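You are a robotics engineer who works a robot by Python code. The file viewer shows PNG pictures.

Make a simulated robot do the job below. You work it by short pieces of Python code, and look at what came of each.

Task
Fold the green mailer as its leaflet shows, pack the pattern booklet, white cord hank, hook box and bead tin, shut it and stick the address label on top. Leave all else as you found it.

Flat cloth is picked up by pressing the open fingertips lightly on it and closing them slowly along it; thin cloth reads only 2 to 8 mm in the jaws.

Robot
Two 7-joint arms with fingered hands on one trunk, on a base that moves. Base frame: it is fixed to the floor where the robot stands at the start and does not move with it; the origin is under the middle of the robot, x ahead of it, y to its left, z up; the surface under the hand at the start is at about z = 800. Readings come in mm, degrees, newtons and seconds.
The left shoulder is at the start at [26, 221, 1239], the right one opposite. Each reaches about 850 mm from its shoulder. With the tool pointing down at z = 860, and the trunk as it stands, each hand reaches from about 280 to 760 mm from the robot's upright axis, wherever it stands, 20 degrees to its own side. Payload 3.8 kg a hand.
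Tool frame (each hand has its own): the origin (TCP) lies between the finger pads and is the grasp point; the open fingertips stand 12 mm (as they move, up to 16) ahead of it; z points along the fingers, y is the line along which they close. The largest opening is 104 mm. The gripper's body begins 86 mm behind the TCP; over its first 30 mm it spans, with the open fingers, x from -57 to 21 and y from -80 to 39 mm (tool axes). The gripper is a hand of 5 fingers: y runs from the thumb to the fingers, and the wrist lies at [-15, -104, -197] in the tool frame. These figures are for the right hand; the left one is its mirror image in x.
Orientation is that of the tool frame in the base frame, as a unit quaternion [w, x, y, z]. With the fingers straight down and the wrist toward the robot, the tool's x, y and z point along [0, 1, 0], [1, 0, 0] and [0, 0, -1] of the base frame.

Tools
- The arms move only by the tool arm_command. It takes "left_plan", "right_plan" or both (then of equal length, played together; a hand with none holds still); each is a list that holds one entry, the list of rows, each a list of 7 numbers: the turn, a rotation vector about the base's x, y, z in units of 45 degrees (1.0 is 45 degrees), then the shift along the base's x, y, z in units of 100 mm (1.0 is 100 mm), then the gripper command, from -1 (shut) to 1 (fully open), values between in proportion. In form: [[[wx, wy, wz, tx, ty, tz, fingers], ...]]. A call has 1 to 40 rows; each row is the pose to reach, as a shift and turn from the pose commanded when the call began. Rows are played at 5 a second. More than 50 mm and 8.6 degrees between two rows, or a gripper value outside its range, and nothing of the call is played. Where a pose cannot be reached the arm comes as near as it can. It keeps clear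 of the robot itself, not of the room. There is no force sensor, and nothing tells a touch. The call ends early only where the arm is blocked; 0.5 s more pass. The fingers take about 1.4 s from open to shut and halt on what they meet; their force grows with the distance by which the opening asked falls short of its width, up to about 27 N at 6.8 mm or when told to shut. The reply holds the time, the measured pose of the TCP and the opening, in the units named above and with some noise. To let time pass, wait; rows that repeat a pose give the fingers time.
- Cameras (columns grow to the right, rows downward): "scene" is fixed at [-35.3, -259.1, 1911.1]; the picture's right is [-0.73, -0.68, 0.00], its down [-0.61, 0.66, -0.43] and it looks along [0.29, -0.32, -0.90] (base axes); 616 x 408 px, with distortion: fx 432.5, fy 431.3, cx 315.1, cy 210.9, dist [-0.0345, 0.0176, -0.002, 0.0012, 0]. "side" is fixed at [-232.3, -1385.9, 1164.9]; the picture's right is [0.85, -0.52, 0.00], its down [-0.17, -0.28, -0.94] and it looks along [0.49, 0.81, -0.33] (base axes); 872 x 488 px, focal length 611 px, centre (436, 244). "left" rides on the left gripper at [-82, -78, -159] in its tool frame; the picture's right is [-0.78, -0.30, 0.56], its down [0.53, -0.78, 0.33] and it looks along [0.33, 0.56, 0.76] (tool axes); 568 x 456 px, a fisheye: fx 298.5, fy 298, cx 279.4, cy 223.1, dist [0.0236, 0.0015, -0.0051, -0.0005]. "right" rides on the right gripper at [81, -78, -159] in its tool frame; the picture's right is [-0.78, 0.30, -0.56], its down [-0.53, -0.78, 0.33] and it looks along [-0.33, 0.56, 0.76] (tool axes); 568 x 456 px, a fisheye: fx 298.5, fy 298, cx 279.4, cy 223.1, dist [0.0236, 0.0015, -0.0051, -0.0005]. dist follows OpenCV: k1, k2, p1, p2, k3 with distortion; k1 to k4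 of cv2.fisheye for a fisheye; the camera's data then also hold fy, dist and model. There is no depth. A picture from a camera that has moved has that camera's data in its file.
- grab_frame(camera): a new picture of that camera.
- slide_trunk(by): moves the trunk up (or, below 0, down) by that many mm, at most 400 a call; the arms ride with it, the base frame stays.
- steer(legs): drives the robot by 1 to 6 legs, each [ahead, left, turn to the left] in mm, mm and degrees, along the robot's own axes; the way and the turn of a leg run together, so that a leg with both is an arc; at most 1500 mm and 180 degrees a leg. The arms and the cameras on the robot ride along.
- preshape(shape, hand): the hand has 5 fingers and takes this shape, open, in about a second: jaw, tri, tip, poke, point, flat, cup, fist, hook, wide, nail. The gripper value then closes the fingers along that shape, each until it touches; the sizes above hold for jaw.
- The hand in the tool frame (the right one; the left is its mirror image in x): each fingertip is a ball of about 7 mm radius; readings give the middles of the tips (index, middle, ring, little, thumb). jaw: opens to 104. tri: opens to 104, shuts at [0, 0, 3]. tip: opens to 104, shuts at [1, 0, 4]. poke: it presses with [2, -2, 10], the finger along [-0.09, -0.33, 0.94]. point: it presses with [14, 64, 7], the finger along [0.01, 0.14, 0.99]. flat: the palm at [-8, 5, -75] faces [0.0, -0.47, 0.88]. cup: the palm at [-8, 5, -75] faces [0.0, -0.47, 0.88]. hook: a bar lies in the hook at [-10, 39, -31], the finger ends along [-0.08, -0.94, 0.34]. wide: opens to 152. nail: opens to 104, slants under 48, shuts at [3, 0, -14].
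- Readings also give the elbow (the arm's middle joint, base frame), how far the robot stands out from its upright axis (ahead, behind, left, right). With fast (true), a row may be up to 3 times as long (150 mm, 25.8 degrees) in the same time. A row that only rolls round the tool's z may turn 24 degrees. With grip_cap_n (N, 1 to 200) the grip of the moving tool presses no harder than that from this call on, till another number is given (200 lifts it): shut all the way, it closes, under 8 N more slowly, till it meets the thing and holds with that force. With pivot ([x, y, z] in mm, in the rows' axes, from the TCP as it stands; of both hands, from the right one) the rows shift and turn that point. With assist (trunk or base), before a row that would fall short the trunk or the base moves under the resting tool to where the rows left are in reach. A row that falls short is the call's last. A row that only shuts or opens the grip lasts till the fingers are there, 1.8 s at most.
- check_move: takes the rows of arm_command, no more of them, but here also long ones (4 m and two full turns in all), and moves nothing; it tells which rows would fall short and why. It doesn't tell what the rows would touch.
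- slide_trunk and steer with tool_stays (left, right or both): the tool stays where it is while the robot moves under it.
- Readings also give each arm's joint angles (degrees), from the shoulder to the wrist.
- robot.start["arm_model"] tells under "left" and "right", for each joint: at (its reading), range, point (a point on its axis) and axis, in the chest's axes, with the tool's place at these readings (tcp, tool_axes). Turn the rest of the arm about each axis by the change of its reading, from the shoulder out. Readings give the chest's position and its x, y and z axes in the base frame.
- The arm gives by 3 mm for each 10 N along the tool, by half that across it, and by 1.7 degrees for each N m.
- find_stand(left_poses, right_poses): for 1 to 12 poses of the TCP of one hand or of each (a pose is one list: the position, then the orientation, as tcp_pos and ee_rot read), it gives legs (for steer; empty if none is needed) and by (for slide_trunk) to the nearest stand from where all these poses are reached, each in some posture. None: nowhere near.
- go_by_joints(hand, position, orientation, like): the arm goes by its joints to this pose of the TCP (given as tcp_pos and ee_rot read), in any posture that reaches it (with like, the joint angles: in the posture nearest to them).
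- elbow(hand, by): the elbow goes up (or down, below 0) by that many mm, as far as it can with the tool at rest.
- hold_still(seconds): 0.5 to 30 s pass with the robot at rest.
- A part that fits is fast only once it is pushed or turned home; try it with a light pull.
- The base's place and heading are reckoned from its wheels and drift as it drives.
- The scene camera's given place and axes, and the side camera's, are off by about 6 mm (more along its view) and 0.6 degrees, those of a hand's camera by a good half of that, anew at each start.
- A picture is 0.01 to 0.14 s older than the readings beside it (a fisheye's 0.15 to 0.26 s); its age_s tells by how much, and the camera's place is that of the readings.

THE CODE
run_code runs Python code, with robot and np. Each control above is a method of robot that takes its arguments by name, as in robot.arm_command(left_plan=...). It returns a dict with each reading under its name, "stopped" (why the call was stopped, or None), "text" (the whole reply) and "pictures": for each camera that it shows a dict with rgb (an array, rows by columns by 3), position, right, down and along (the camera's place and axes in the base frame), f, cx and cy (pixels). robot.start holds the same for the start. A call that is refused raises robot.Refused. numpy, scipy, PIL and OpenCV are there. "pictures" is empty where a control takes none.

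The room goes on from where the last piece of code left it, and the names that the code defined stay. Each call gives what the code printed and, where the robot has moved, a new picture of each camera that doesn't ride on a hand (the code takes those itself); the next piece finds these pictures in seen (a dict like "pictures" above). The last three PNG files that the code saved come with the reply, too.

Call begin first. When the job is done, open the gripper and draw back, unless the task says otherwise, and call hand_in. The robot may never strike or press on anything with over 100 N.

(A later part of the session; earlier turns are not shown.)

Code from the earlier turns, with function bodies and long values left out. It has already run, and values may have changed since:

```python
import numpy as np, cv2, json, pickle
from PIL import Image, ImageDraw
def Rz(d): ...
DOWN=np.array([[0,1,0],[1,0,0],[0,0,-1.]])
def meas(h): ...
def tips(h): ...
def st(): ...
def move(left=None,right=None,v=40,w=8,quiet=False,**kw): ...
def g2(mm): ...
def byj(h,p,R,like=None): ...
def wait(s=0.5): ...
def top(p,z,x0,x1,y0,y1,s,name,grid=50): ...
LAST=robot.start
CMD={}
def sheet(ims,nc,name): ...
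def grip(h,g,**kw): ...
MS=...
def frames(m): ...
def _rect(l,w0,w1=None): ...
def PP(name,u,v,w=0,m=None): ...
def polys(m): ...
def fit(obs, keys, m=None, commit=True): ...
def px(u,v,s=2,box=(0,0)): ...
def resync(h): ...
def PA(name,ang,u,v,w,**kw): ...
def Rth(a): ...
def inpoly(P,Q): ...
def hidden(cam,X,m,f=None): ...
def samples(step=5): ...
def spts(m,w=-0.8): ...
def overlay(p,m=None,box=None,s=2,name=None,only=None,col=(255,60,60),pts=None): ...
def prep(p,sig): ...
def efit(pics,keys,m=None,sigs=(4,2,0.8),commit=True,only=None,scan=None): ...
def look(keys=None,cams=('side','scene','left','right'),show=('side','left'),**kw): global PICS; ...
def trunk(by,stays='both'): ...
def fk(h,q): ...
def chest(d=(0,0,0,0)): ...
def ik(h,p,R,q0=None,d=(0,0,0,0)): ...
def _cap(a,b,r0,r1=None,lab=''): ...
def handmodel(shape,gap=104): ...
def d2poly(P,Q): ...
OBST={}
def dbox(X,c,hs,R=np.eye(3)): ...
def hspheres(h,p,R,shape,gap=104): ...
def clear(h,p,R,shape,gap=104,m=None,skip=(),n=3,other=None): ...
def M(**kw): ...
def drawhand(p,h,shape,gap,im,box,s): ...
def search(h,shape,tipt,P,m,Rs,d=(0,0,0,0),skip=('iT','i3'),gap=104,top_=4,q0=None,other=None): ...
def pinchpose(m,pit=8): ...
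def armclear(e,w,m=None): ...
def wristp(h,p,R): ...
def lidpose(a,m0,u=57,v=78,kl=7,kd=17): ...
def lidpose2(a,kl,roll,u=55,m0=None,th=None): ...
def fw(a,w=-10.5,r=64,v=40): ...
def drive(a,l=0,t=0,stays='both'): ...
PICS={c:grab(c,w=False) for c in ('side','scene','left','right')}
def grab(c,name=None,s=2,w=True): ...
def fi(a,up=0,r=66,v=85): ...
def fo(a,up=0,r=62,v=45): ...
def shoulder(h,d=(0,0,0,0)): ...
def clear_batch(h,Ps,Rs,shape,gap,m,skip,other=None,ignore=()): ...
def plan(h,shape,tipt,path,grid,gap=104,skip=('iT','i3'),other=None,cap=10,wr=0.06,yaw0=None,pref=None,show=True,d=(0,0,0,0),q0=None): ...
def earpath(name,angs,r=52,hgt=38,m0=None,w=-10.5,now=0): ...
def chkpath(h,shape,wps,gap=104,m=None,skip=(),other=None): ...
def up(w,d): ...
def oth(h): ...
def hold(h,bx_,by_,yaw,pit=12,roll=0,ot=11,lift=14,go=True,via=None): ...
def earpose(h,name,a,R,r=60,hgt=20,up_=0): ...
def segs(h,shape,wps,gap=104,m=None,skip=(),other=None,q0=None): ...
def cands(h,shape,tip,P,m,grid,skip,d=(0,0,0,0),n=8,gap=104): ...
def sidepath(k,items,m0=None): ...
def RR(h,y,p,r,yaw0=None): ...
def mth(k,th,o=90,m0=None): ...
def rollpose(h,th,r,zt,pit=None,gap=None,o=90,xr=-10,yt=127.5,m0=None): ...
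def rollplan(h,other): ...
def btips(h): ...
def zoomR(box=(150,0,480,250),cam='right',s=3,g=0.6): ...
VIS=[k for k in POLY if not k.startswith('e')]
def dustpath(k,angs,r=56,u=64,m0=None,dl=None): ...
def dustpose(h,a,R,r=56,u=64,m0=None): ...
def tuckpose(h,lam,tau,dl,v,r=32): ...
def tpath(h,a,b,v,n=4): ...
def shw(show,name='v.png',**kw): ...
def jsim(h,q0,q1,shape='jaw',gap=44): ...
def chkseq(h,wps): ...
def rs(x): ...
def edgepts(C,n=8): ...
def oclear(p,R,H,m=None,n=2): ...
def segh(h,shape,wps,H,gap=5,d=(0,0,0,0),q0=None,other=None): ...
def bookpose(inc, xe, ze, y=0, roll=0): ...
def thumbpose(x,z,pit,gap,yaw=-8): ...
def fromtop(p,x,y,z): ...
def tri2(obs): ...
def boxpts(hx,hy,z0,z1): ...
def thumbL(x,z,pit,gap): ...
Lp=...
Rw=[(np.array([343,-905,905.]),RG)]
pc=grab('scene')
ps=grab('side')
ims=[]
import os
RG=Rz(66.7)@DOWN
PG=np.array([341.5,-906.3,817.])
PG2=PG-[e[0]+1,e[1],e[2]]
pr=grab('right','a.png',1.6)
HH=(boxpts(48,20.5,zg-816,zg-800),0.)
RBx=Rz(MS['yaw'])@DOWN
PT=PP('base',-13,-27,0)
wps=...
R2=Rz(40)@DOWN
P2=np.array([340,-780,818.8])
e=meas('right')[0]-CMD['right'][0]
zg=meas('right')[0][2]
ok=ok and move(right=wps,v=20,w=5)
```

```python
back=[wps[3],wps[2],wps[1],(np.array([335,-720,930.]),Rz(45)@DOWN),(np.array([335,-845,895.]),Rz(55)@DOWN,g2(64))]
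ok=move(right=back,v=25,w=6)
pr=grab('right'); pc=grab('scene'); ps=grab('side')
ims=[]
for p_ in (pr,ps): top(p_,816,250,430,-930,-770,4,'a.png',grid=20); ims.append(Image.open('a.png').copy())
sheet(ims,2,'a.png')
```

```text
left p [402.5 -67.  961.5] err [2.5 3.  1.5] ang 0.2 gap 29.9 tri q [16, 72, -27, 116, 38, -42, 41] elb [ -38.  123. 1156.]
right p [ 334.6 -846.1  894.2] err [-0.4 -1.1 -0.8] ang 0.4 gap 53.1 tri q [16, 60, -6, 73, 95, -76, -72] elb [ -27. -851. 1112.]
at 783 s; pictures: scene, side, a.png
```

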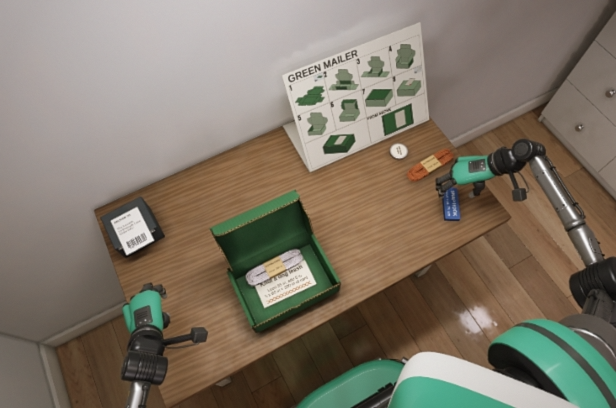

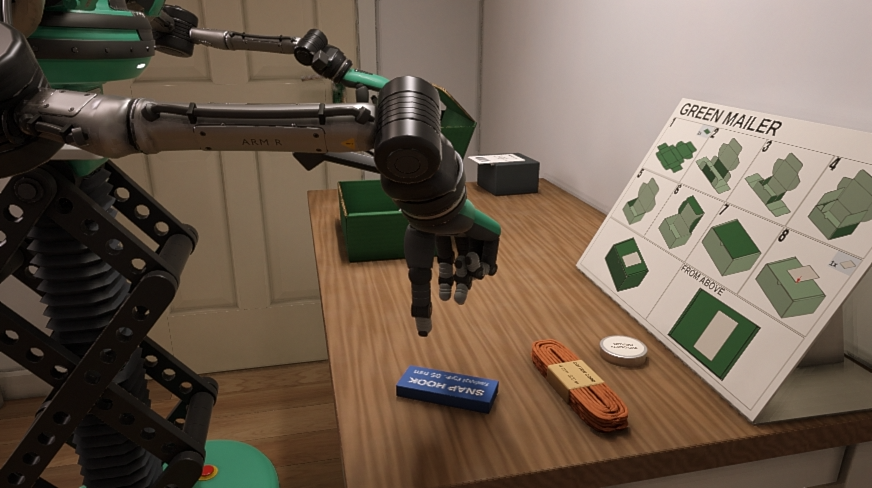

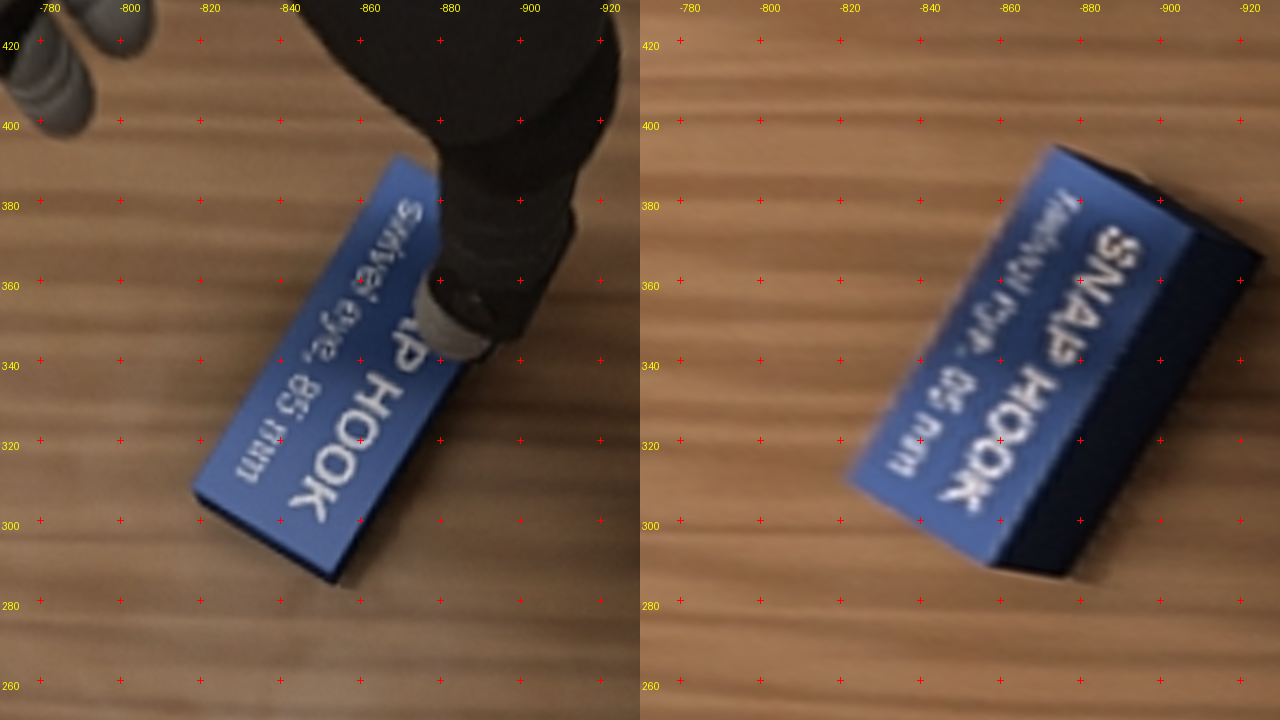

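```python
def goexact(h,P,R,above=14,v=12):
    ok=move(**{h:[(np.array(P)+[0,0,above],R)]},v=v,quiet=True); wait(0.5); e=meas(h)[0]-CMD[h][0]
    ok=ok and move(**{h:[(np.array(P)-e,R)]},v=5,quiet=True); wait(0.5); e2=meas(h)[0]-P
    if ok and abs(e2[2])>0.9:
        move(**{h:[up(CMD[h],[0,0,-e2[2]])]},v=3,quiet=True); wait(0.5)
    print('at',meas(h)[0].round(1)); return ok
RG=Rz(58.5)@DOWN
ok=goexact('right',np.array([339.5,-861.2,812.8]),RG,above=22,v=20); print(tips('right').round(1)[[0,1,4]].tolist())
grip('right',-1,grip_cap_n=14); zg=meas('right')[0][2]; print(LAST['right_finger_gap'],zg,tips('right').round(1)[[0,1,4]].tolist())
ok=ok and move(right=[up(CMD['right'],[0,0,20])],v=6,quiet=True); wait(1.5); print(LAST['right_finger_gap'])
grab('right','a.png',1.6)
```

```text
at [ 339.5 -862.5  812.5]
[[352.6, -824.7, 808.7], [367.8, -833.7, 808.7], [318.3, -896.4, 809.3]]
37.1 812.4 [[345.0, -836.5, 809.0], [360.0, -846.3, 808.8], [325.1, -885.7, 809.2]]
36.3
at 791 s; pictures: scene, side, a.png
```

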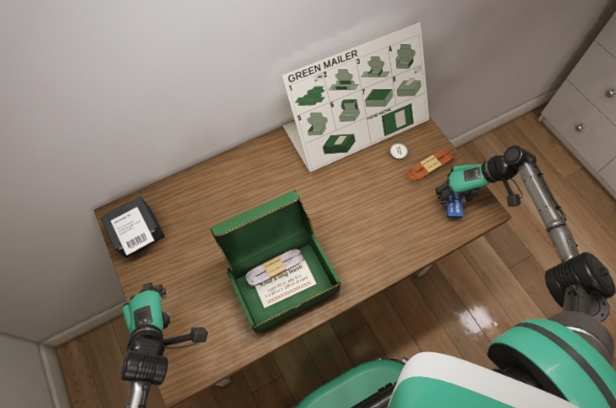

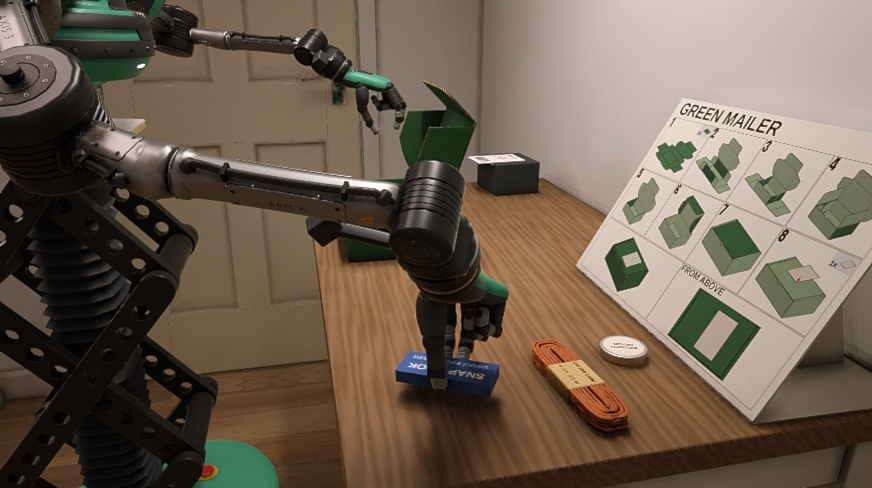

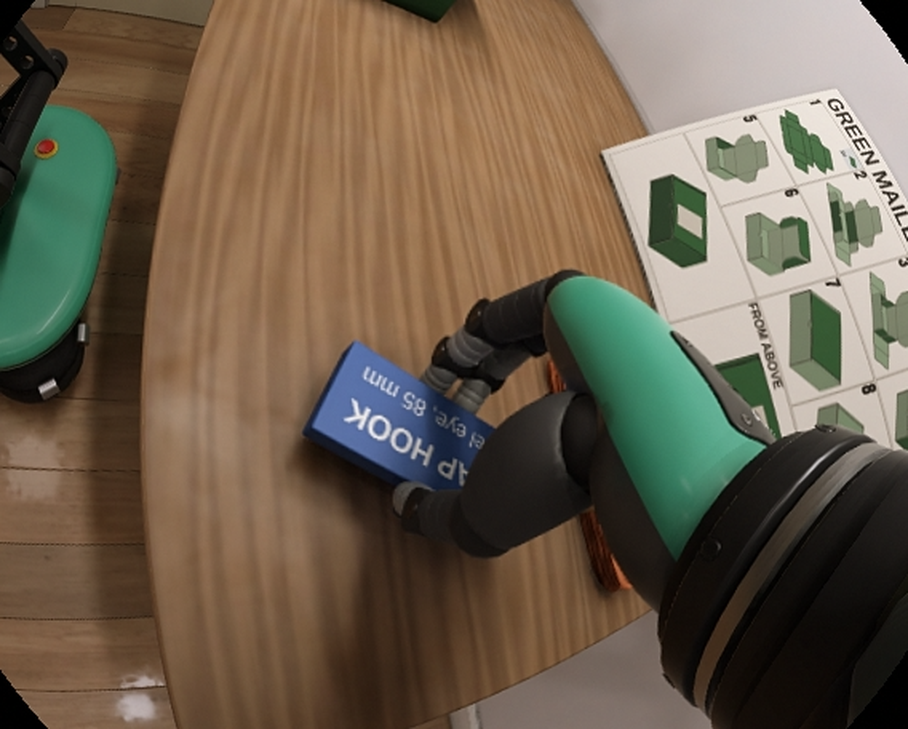

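```python
MS.update(x=359.5,y=-341,yaw=-1.8)
HH=(boxpts(48,20.5,zg-816,zg-800),0.); RBx=Rz(MS['yaw'])@DOWN; PT=PP('base',-12,-27,0)
w1=[(np.array([325,-700,836.]),Rz(35)@DOWN),(np.array([312,-560,836.]),Rz(12)@DOWN)]
w2=[(np.array([312,-555,918.]),Rz(12)@DOWN),(np.array([312,PT[1],918.]),RBx),(np.array([PT[0],PT[1],895.]),RBx),(np.array([PT[0],PT[1],845.]),RBx)]
segh('right','tip',w1+w2,HH,gap=42); t=chkseq('right',w1+w2); print(t[:60])
pa=grab('right')
ok=move(right=w1,v=20,w=5,quiet=True); print(LAST['right_finger_gap']); pb_=grab('right')
sheet([Image.fromarray(p['rgb'][190:370,170:350]).resize((720,720),Image.LANCZOS) for p in (pa,pb_)],2,'a.png')
```

```text
[325, -700, 836] (21.9, 'table', 'iT') (20.1, 'table') [-1, 53, -7, 102, 67, -53, -27] e0 [-75, -825, 1067]
  [312, -560, 836] (25.4, 'table', 'iT') (23.6, 'table') [-2, 31, -17, 118, 18, -66, 17] e0 [-82, -736, 991]
  [312, -555, 918] (37.1, 'table', 'iT') (35.3, 'table') [4, 32, -15, 127, 22, -81, 19] e0 [-55, -741, 996]
  [312, -368, 918] (25.2, 'iR', 'iT') (23.4, 'iR') [18, 4, -43, 114, -12, -95, 42] e0 [7, -597, 970]
  [347, -368, 895] (21.7, 'F', 'tT') (25.8, 'F') [21, 3, -41, 105, -11, -89, 42] e0 [21, -593, 976]
  [347, -368, 845] (23.0, 'F', 't2') (29.3, 'base') [18, 5, -42, 100, -12, -81, 44] e0 [7, -599, 971]
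every row is in reach
right fingertips at the last pose, as 
35.6
at 796 s; pictures: scene, side, a.png
```

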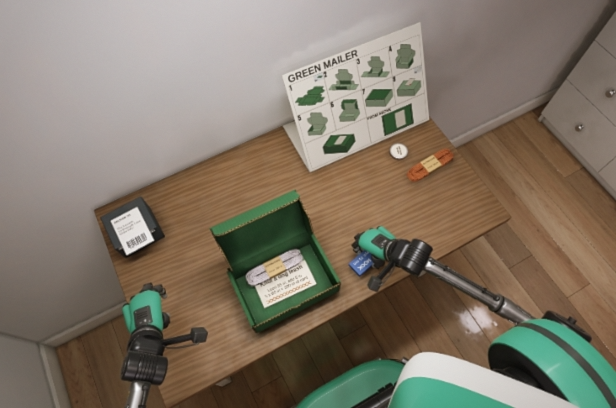

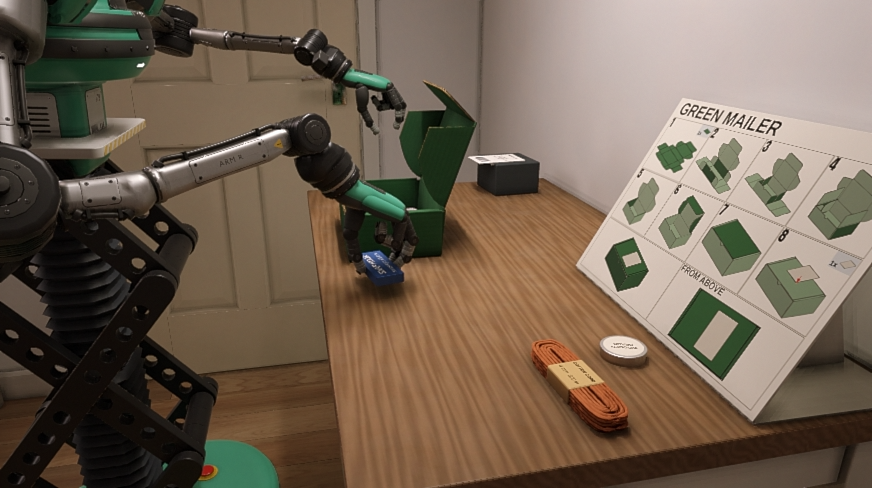

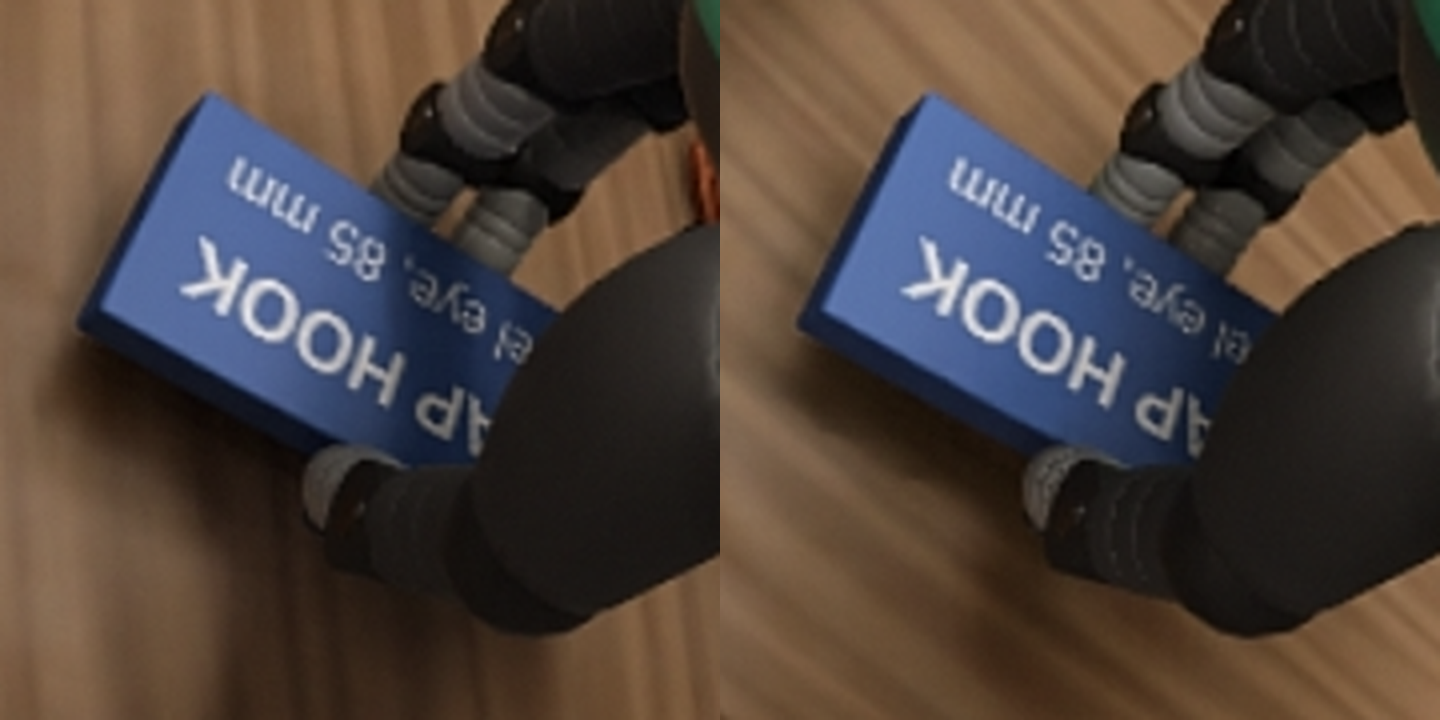

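```python
ok=move(right=w2,v=18,w=5,quiet=True); print(LAST['right_finger_gap'])
if ok and LAST['right_finger_gap']>30:
    ok=goexact('right',np.array([PT[0],PT[1],820.8]),RBx,above=12)
    grip('right',g2(48)); 
    move(right=[up(CMD['right'],[0,0,25]),up(CMD['right'],[0,0,75])],v=10)
look(['x','y','yaw'],show=('scene','right'),only=VIS); top(PICS['right'],822,270,450,-460,-220,3,'a.png')
```

```text
35.9
at [ 349.1 -368.   827.4]
left p [401.8 -67.8 961.9] err [1.8 2.2 1.9] ang 0.2 gap 29.9 tri q [16, 72, -27, 116, 38, -42, 41] elb [ -36.  120. 1156.]
right p [ 346.2 -369.4  887.5] err [-0.4 -0.9  0.2] ang 0.3 gap 48.6 tri q [28, 12, -50, 105, -2, -88, 52] elb [  47. -632.  992.]
fit {'x': 373.6, 'y': -340.5, 'yaw': -0.9} score 587.5
at 810 s; pictures: scene, side, v.png, a.png
```

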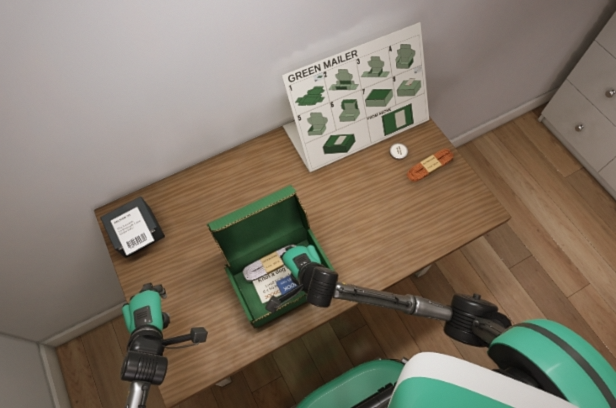

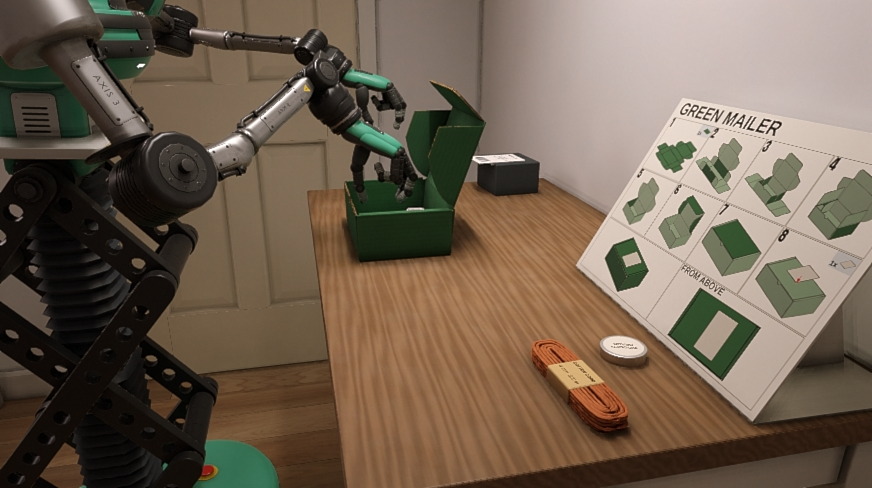

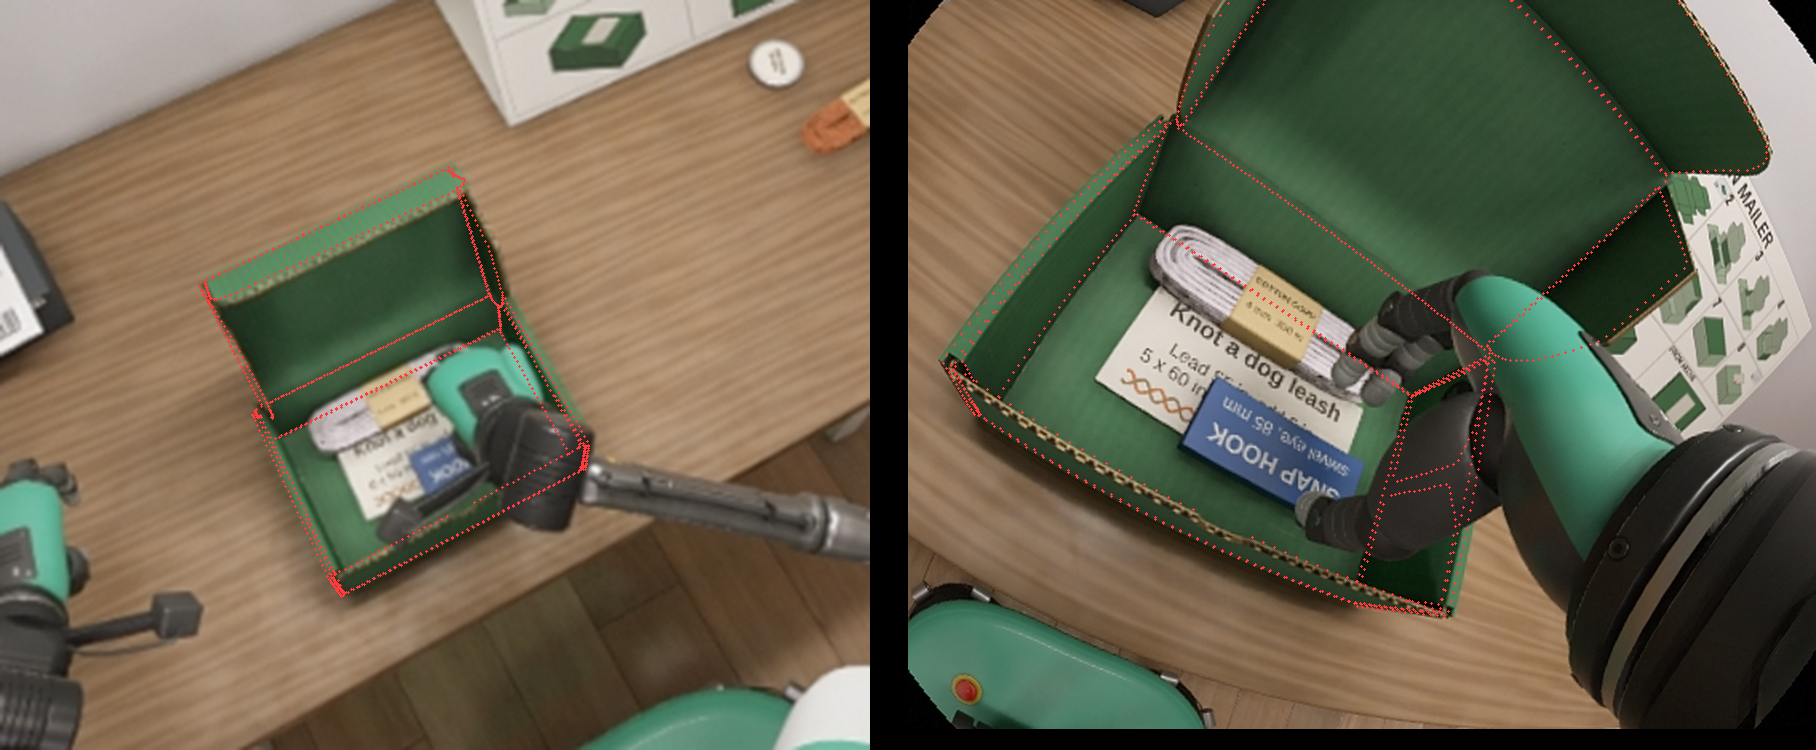

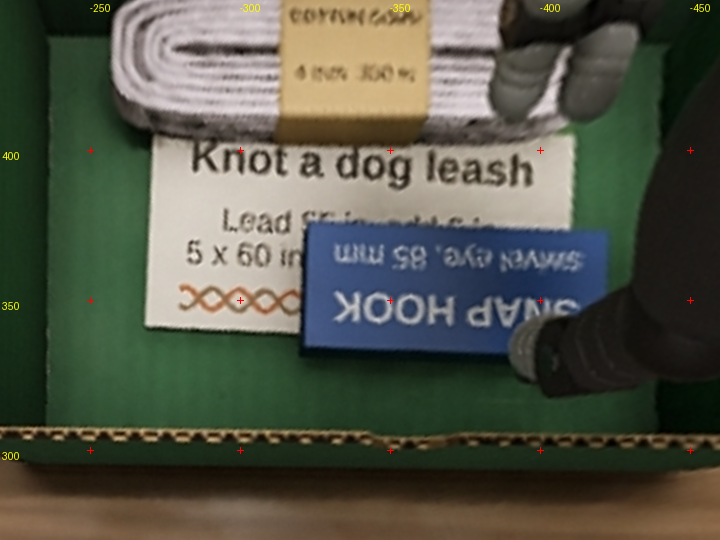

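```python
import time,inspect
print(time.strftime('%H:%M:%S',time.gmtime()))
st()
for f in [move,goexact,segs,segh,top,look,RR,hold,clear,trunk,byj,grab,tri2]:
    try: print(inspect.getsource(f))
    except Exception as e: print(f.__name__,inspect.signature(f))
print(MS)
grab('scene','sc',2)
grab('side','sd',1)
```

```text
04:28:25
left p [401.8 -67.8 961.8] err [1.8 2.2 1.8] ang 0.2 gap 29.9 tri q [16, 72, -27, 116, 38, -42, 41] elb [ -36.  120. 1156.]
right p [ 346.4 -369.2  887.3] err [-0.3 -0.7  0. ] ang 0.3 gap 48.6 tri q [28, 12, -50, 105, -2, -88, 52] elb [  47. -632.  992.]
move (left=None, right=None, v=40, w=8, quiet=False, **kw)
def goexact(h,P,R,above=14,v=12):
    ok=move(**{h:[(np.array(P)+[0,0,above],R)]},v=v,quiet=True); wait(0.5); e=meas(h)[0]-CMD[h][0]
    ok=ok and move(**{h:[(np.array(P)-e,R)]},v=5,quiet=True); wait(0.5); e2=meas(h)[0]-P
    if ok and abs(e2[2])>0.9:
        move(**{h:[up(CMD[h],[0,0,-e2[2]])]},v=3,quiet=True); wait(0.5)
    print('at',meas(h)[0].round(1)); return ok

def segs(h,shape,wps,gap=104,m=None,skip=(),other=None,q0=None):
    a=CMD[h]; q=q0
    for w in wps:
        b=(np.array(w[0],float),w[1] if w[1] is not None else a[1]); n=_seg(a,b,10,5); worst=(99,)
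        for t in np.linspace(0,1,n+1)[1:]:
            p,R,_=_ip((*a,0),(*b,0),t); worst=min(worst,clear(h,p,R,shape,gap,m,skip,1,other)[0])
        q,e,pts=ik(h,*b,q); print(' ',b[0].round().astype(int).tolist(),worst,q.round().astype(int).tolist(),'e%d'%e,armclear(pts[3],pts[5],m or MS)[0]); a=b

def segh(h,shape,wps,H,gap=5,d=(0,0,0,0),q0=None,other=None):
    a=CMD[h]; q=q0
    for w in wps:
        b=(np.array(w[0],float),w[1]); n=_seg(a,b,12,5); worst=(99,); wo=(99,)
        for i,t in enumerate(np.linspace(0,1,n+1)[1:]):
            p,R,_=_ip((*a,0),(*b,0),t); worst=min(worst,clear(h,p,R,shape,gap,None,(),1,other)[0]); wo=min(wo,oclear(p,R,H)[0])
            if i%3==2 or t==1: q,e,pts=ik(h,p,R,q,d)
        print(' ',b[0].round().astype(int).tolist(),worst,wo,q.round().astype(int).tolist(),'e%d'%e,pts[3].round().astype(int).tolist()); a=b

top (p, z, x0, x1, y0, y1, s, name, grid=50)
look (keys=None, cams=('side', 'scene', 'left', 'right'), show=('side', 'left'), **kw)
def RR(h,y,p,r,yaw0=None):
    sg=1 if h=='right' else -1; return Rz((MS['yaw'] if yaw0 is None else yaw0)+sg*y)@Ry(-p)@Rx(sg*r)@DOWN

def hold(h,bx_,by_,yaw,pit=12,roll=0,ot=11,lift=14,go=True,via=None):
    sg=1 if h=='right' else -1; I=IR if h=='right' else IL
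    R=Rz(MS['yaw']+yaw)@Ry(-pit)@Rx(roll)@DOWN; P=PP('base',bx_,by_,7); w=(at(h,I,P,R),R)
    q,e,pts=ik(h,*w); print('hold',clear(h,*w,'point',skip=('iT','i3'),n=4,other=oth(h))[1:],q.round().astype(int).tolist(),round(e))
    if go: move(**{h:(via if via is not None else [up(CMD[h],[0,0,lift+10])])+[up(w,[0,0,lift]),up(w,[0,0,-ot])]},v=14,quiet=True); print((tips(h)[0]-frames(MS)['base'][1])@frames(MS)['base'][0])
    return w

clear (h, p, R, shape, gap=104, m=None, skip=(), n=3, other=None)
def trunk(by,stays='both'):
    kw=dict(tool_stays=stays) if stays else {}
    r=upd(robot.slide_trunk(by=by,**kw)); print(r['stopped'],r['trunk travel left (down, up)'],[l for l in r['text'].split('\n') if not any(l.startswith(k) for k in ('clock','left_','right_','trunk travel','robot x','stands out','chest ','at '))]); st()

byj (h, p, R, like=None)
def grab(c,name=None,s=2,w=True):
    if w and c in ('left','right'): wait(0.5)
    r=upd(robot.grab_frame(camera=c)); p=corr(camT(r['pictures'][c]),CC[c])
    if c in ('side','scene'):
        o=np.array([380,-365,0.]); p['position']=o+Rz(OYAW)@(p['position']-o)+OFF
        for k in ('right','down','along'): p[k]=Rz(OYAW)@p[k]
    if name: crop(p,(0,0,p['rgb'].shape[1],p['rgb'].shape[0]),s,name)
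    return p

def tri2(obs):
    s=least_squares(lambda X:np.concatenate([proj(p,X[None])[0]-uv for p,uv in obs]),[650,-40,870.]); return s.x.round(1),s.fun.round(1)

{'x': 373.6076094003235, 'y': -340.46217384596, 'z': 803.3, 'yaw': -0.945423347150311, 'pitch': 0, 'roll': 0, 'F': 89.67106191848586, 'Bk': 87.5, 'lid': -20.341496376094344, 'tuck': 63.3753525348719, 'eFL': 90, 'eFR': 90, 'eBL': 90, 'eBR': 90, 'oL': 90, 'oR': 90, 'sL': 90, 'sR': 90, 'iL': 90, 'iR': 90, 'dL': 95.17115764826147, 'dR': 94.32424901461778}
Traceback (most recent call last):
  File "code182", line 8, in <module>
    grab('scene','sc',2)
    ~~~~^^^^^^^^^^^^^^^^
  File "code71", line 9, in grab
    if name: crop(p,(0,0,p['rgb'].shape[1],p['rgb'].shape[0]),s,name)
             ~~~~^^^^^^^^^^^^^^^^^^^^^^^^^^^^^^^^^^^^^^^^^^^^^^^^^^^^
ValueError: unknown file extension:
at 810 s; pictures: none, as the robot has not moved
```

```python
ps=grab('scene','sc.png',2)
pd=grab('side','sd.png',1.5)
import glob
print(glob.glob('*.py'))
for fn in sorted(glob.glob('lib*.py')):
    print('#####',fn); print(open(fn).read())
```

```text
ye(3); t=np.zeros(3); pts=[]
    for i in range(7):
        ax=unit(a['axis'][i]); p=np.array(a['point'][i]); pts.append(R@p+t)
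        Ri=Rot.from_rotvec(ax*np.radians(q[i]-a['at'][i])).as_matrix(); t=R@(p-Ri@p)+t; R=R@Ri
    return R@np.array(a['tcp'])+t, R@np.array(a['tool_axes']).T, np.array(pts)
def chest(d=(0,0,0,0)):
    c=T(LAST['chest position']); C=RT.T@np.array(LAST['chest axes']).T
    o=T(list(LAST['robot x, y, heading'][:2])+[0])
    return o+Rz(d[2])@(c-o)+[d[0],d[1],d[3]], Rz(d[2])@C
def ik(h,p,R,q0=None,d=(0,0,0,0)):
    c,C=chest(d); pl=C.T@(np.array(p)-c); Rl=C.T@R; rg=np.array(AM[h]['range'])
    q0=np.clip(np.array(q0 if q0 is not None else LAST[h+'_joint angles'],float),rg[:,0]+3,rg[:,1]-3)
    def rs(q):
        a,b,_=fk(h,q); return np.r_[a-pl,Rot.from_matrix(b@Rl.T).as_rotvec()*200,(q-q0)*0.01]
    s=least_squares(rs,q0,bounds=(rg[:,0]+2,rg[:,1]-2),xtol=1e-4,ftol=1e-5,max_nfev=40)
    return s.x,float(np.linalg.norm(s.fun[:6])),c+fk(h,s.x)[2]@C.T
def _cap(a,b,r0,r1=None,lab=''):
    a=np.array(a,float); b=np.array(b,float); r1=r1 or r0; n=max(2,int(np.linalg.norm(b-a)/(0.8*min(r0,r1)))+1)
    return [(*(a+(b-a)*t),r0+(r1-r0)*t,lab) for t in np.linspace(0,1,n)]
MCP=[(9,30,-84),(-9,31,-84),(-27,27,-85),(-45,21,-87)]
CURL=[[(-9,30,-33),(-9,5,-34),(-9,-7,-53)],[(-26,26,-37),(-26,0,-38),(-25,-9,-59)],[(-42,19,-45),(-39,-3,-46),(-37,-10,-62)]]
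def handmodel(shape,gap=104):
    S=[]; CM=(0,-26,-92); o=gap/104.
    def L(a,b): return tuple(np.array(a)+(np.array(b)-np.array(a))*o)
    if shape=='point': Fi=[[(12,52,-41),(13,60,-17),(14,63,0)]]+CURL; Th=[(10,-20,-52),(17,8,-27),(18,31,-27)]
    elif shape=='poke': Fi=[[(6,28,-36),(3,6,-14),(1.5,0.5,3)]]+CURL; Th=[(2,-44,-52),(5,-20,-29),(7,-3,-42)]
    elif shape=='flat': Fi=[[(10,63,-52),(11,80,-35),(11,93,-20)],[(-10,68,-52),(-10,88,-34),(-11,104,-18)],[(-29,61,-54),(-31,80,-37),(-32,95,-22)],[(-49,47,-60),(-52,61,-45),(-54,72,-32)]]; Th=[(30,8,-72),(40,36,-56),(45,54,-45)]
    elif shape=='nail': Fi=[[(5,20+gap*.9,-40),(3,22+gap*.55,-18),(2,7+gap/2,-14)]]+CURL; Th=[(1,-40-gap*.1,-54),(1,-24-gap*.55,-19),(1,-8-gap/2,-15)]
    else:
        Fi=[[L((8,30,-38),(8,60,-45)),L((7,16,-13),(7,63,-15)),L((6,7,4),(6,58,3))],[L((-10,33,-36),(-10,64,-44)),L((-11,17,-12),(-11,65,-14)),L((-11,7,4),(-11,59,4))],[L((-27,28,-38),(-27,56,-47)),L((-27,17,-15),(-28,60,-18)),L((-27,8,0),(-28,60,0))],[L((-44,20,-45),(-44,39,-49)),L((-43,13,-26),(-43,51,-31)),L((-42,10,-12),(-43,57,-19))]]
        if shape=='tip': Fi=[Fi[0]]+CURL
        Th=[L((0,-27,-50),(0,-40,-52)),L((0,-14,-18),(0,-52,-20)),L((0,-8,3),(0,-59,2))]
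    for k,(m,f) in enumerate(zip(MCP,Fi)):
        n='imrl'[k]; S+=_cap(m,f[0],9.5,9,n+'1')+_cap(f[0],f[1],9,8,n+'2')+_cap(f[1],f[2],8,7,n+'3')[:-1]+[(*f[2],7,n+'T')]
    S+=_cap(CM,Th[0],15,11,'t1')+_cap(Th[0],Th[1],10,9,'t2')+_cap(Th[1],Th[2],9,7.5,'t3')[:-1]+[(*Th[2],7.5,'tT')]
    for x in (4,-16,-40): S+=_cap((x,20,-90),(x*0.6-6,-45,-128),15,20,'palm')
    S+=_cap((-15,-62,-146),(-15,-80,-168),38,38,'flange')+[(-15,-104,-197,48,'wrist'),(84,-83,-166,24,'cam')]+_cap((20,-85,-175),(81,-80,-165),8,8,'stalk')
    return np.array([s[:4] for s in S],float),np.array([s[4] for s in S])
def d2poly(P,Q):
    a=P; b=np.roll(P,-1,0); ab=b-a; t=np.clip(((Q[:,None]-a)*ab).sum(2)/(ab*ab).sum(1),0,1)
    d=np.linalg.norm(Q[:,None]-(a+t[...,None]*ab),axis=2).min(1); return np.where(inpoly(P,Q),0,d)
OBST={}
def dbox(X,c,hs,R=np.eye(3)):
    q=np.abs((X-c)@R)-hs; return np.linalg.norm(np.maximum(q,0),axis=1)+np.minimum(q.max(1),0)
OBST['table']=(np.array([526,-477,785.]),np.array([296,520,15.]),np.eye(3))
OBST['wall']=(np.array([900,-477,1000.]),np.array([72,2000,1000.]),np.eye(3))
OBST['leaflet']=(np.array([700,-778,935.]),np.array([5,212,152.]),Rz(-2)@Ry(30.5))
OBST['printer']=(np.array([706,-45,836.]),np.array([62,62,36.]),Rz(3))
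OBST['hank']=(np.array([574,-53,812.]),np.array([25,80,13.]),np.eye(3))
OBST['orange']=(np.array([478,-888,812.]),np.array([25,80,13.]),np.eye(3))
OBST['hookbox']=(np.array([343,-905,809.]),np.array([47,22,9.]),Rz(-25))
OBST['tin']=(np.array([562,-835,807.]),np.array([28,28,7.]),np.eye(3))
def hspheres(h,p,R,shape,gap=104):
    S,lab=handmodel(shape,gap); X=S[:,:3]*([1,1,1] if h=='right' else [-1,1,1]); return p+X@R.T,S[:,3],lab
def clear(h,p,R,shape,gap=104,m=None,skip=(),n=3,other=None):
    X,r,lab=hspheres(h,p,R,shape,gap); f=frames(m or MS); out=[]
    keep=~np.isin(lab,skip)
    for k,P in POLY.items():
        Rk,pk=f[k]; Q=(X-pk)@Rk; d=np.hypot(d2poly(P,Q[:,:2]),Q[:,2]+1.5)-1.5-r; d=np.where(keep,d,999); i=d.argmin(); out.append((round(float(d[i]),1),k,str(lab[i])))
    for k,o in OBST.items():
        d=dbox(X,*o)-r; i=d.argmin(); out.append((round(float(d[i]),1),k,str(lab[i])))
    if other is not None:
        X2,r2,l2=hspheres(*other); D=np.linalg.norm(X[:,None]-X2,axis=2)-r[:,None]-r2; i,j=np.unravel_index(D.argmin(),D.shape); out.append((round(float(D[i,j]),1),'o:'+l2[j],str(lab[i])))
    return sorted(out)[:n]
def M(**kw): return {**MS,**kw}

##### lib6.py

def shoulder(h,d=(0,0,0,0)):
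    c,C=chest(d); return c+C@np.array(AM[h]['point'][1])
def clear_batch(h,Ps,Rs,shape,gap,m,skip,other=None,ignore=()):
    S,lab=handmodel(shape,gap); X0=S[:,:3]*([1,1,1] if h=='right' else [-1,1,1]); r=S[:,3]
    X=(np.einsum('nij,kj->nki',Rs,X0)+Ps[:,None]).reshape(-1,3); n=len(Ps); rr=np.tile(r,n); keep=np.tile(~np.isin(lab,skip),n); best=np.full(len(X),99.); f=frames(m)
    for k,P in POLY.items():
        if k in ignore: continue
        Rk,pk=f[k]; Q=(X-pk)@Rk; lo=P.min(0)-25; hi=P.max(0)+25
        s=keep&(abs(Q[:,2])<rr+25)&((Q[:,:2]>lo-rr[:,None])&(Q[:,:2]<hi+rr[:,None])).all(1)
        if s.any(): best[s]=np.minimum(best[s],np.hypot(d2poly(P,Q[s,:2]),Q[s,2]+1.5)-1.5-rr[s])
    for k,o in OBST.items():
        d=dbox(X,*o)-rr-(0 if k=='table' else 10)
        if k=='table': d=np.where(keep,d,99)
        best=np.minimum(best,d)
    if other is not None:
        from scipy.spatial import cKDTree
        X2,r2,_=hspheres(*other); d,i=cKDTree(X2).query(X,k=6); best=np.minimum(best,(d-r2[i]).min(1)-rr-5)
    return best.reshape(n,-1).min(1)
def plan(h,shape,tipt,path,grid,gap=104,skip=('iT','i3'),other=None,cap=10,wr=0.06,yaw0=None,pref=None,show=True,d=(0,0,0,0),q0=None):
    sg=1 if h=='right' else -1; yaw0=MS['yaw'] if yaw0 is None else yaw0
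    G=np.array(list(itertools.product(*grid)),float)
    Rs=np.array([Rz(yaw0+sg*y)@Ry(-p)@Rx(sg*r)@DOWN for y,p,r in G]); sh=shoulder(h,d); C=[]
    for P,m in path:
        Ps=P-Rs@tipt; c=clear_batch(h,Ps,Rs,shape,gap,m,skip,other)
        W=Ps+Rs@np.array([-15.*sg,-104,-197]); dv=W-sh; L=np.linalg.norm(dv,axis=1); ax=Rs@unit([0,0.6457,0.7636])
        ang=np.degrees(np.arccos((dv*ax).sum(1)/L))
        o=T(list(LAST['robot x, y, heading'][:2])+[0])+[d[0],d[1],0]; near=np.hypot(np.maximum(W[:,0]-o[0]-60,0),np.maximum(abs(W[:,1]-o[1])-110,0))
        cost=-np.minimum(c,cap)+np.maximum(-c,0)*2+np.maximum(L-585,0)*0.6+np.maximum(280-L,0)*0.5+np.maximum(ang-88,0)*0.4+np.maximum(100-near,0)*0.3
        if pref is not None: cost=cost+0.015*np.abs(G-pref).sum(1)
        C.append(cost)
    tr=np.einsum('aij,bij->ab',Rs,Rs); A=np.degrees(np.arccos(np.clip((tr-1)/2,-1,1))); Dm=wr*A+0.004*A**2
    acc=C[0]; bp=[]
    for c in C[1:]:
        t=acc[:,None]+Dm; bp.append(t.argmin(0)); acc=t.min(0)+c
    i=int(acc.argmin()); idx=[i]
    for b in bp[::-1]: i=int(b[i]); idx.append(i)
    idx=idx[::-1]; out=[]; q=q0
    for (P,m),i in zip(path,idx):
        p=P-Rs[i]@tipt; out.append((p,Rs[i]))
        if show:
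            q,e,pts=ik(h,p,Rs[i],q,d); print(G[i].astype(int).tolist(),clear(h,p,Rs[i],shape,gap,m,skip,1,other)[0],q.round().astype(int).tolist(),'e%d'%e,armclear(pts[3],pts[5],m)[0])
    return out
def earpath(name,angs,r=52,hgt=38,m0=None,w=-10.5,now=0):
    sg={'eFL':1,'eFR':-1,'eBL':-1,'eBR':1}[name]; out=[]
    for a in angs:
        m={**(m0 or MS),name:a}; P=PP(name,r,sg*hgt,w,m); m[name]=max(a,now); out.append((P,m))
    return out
at 810 s; pictures: sc.png, sd.png
```

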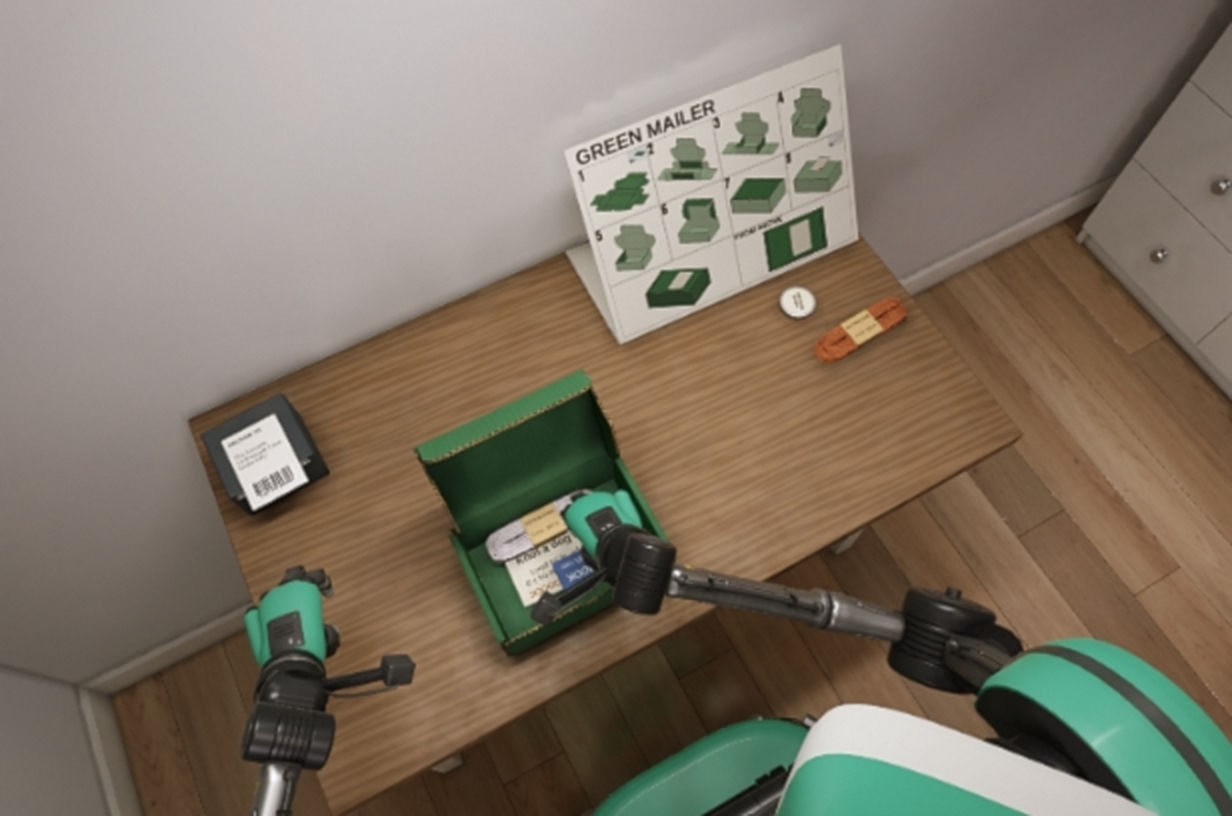

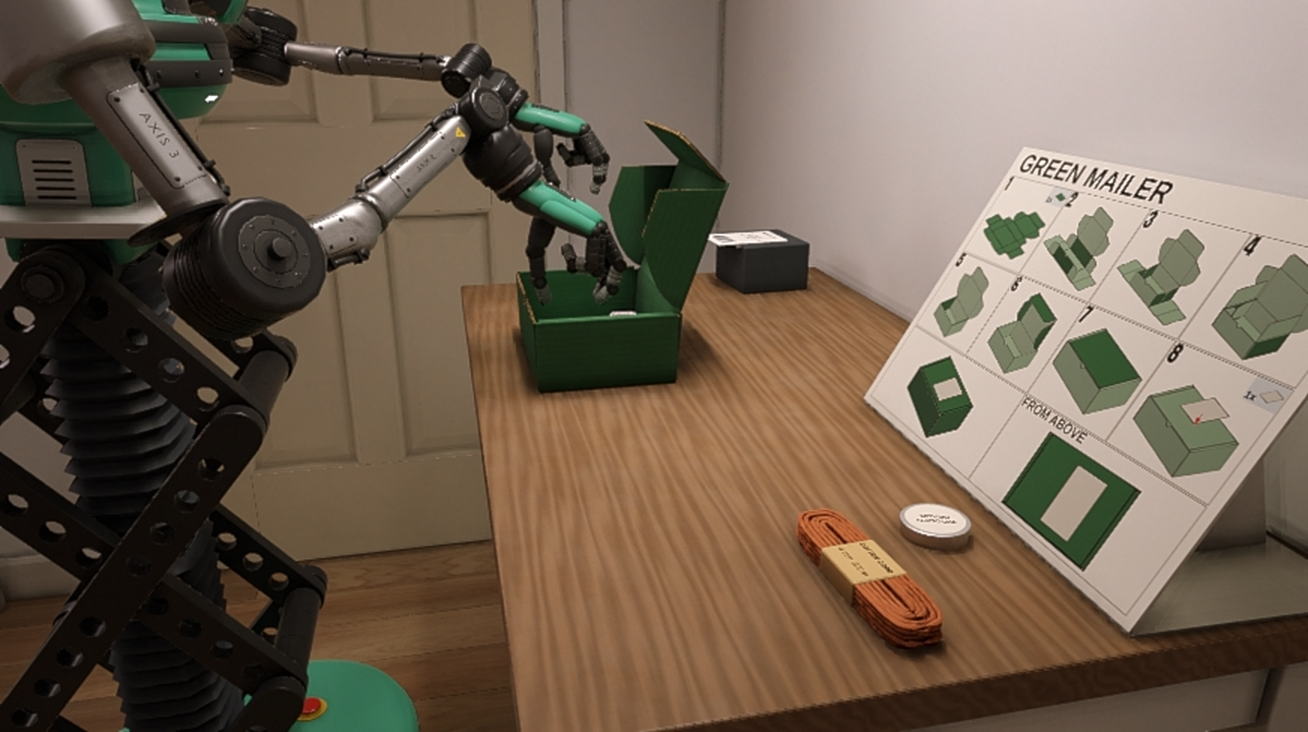

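```python
R0=CMD['right'][1]; print(R0.round(2))
Rt=RR('right',-25,0,0,0)
wps=[((325,-368,905),R0),((312,-368,925),R0),((312,-560,925),R0),((430,-720,900),RR('right',-15,0,0,0)),((520,-815,880),Rt)]
segs('right','jaw',wps,gap=48,other=oth('right'))
print(chkseq('right',wps))
for dz in (0,-80,-120,-160):
  for yaw in (-35,-25,-10,0):
    R=RR('right',yaw,0,0,0); p=np.array([562,-835,812.5])
    q,e,pts=ik('right',p,R,None,(0,0,0,dz)); print(dz,yaw,q.round().astype(int).tolist(),round(e),clear('right',p,R,'jaw',75,n=4))
```

```text
[[ 0.03  1.    0.  ]
 [ 1.   -0.03  0.  ]
 [ 0.    0.   -1.  ]]
  [325, -368, 905] (7.0, 'F', 'tT') [27, 12, -50, 110, -3, -93, 52] e0 (190.3, 'oR')
  [312, -368, 925] (21.3, 'F', 'tT') [27, 12, -50, 114, -3, -98, 52] e0 (205.6, 'oR')
  [312, -560, 925] (31.8, 'oR', 'mT') [8, 35, -21, 129, 15, -86, 37] e0 (249.7, 'dR')
  [430, -720, 900] (84.9, 'orange', 'rT') [20, 37, -12, 97, 23, -73, 29] e0 (233.8, 'table')
  [520, -815, 880] (45.3, 'orange', 'tT') [42, 31, -15, 59, 20, -61, 23] e0 (225.6, 'orange')
every row is in reach
right fingertips at the last pose, as now bent (base frame): [[272.0, -950.0, 876.0], [259.0, -964.0, 876.0], [221.0, -949.0, 936.0], [212.0, -957.0, 942.0], [219.0, -914.0, 877.0]]
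0 -35 [64, 19, -18, 11, 8, -36, 30] 10 [(-0.1, 'tin', 'mT'), (1.5, 'table', 'mT'), (7.7, 'leaflet', 'iT'), (14.8, 'orange', 'tT')]
0 -25 [63, 21, -22, 11, 23, -34, 12] 10 [(0.7, 'tin', 'mT'), (1.5, 'table', 'mT'), (5.1, 'leaflet', 'iT'), (10.9, 'orange', 'tT')]
0 -10 [63, 23, -20, 11, 40, -34, -17] 14 [(1.5, 'table', 'mT'), (3.6, 'leaflet', 'iT'), (6.9, 'tin', 'mT'), (7.4, 'orange', 'tT')]
0 0 [62, 23, -8, 11, 40, -36, -35] 20 [(1.5, 'table', 'mT'), (2.8, 'leaflet', 'mT'), (6.7, 'orange', 'tT'), (8.0, 'tin', 't3')]
-80 -35 [60, 27, -27, 34, 19, -55, 32] 0 [(-0.1, 'tin', 'mT'), (1.5, 'table', 'mT'), (7.7, 'leaflet', 'iT'), (14.8, 'orange', 'tT')]
-80 -25 [59, 29, -25, 35, 26, -52, 18] 0 [(0.7, 'tin', 'mT'), (1.5, 'table', 'mT'), (5.1, 'leaflet', 'iT'), (10.9, 'orange', 'tT')]
-80 -10 [61, 28, -20, 29, 37, -50, -8] 0 [(1.5, 'table', 'mT'), (3.6, 'leaflet', 'iT'), (6.9, 'tin', 'mT'), (7.4, 'orange', 'tT')]
-80 0 [70, 25, -11, 12, 39, -47, -31] 0 [(1.5, 'table', 'mT'), (2.8, 'leaflet', 'mT'), (6.7, 'orange', 'tT'), (8.0, 'tin', 't3')]
-120 -35 [60, 29, -26, 42, 19, -62, 32] 0 [(-0.1, 'tin', 'mT'), (1.5, 'table', 'mT'), (7.7, 'leaflet', 'iT'), (14.8, 'orange', 'tT')]
-120 -25 [59, 31, -24, 42, 26, -59, 19] 0 [(0.7, 'tin', 'mT'), (1.5, 'table', 'mT'), (5.1, 'leaflet', 'iT'), (10.9, 'orange', 'tT')]
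-120 -10 [60, 31, -20, 38, 36, -57, -4] 0 [(1.5, 'table', 'mT'), (3.6, 'leaflet', 'iT'), (6.9, 'tin', 'mT'), (7.4, 'orange', 'tT')]
-120 0 [64, 29, -16, 30, 41, -56, -22] 0 [(1.5, 'table', 'mT'), (2.8, 'leaflet', 'mT'), (6.7, 'orange', 'tT'), (8.0, 'tin', 't3')]
-160 -35 [62, 31, -25, 46, 19, -67, 31] 0 [(-0.1, 'tin', 'mT'), (1.5, 'table', 'mT'), (7.7, 'leaflet', 'iT'), (14.8, 'orange', 'tT')]
-160 -25 [61, 32, -23, 46, 25, -65, 19] 0 [(0.7, 'tin', 'mT'), (1.5, 'table', 'mT'), (5.1, 'leaflet', 'iT'), (10.9, 'orange', 'tT')]
-160 -10 [62, 32, -19, 42, 35, -62, -3] 0 [(1.5, 'table', 'mT'), (3.6, 'leaflet', 'iT'), (6.9, 'tin', 'mT'), (7.4, 'orange', 'tT')]
-160 0 [65, 31, -16, 36, 40, -62, -19] 0 [(1.5, 'table', 'mT'), (2.8, 'leaflet', 'mT'), (6.7, 'orange', 'tT'), (8.0, 'tin', 't3')]
at 810 s; pictures: scene, side
```

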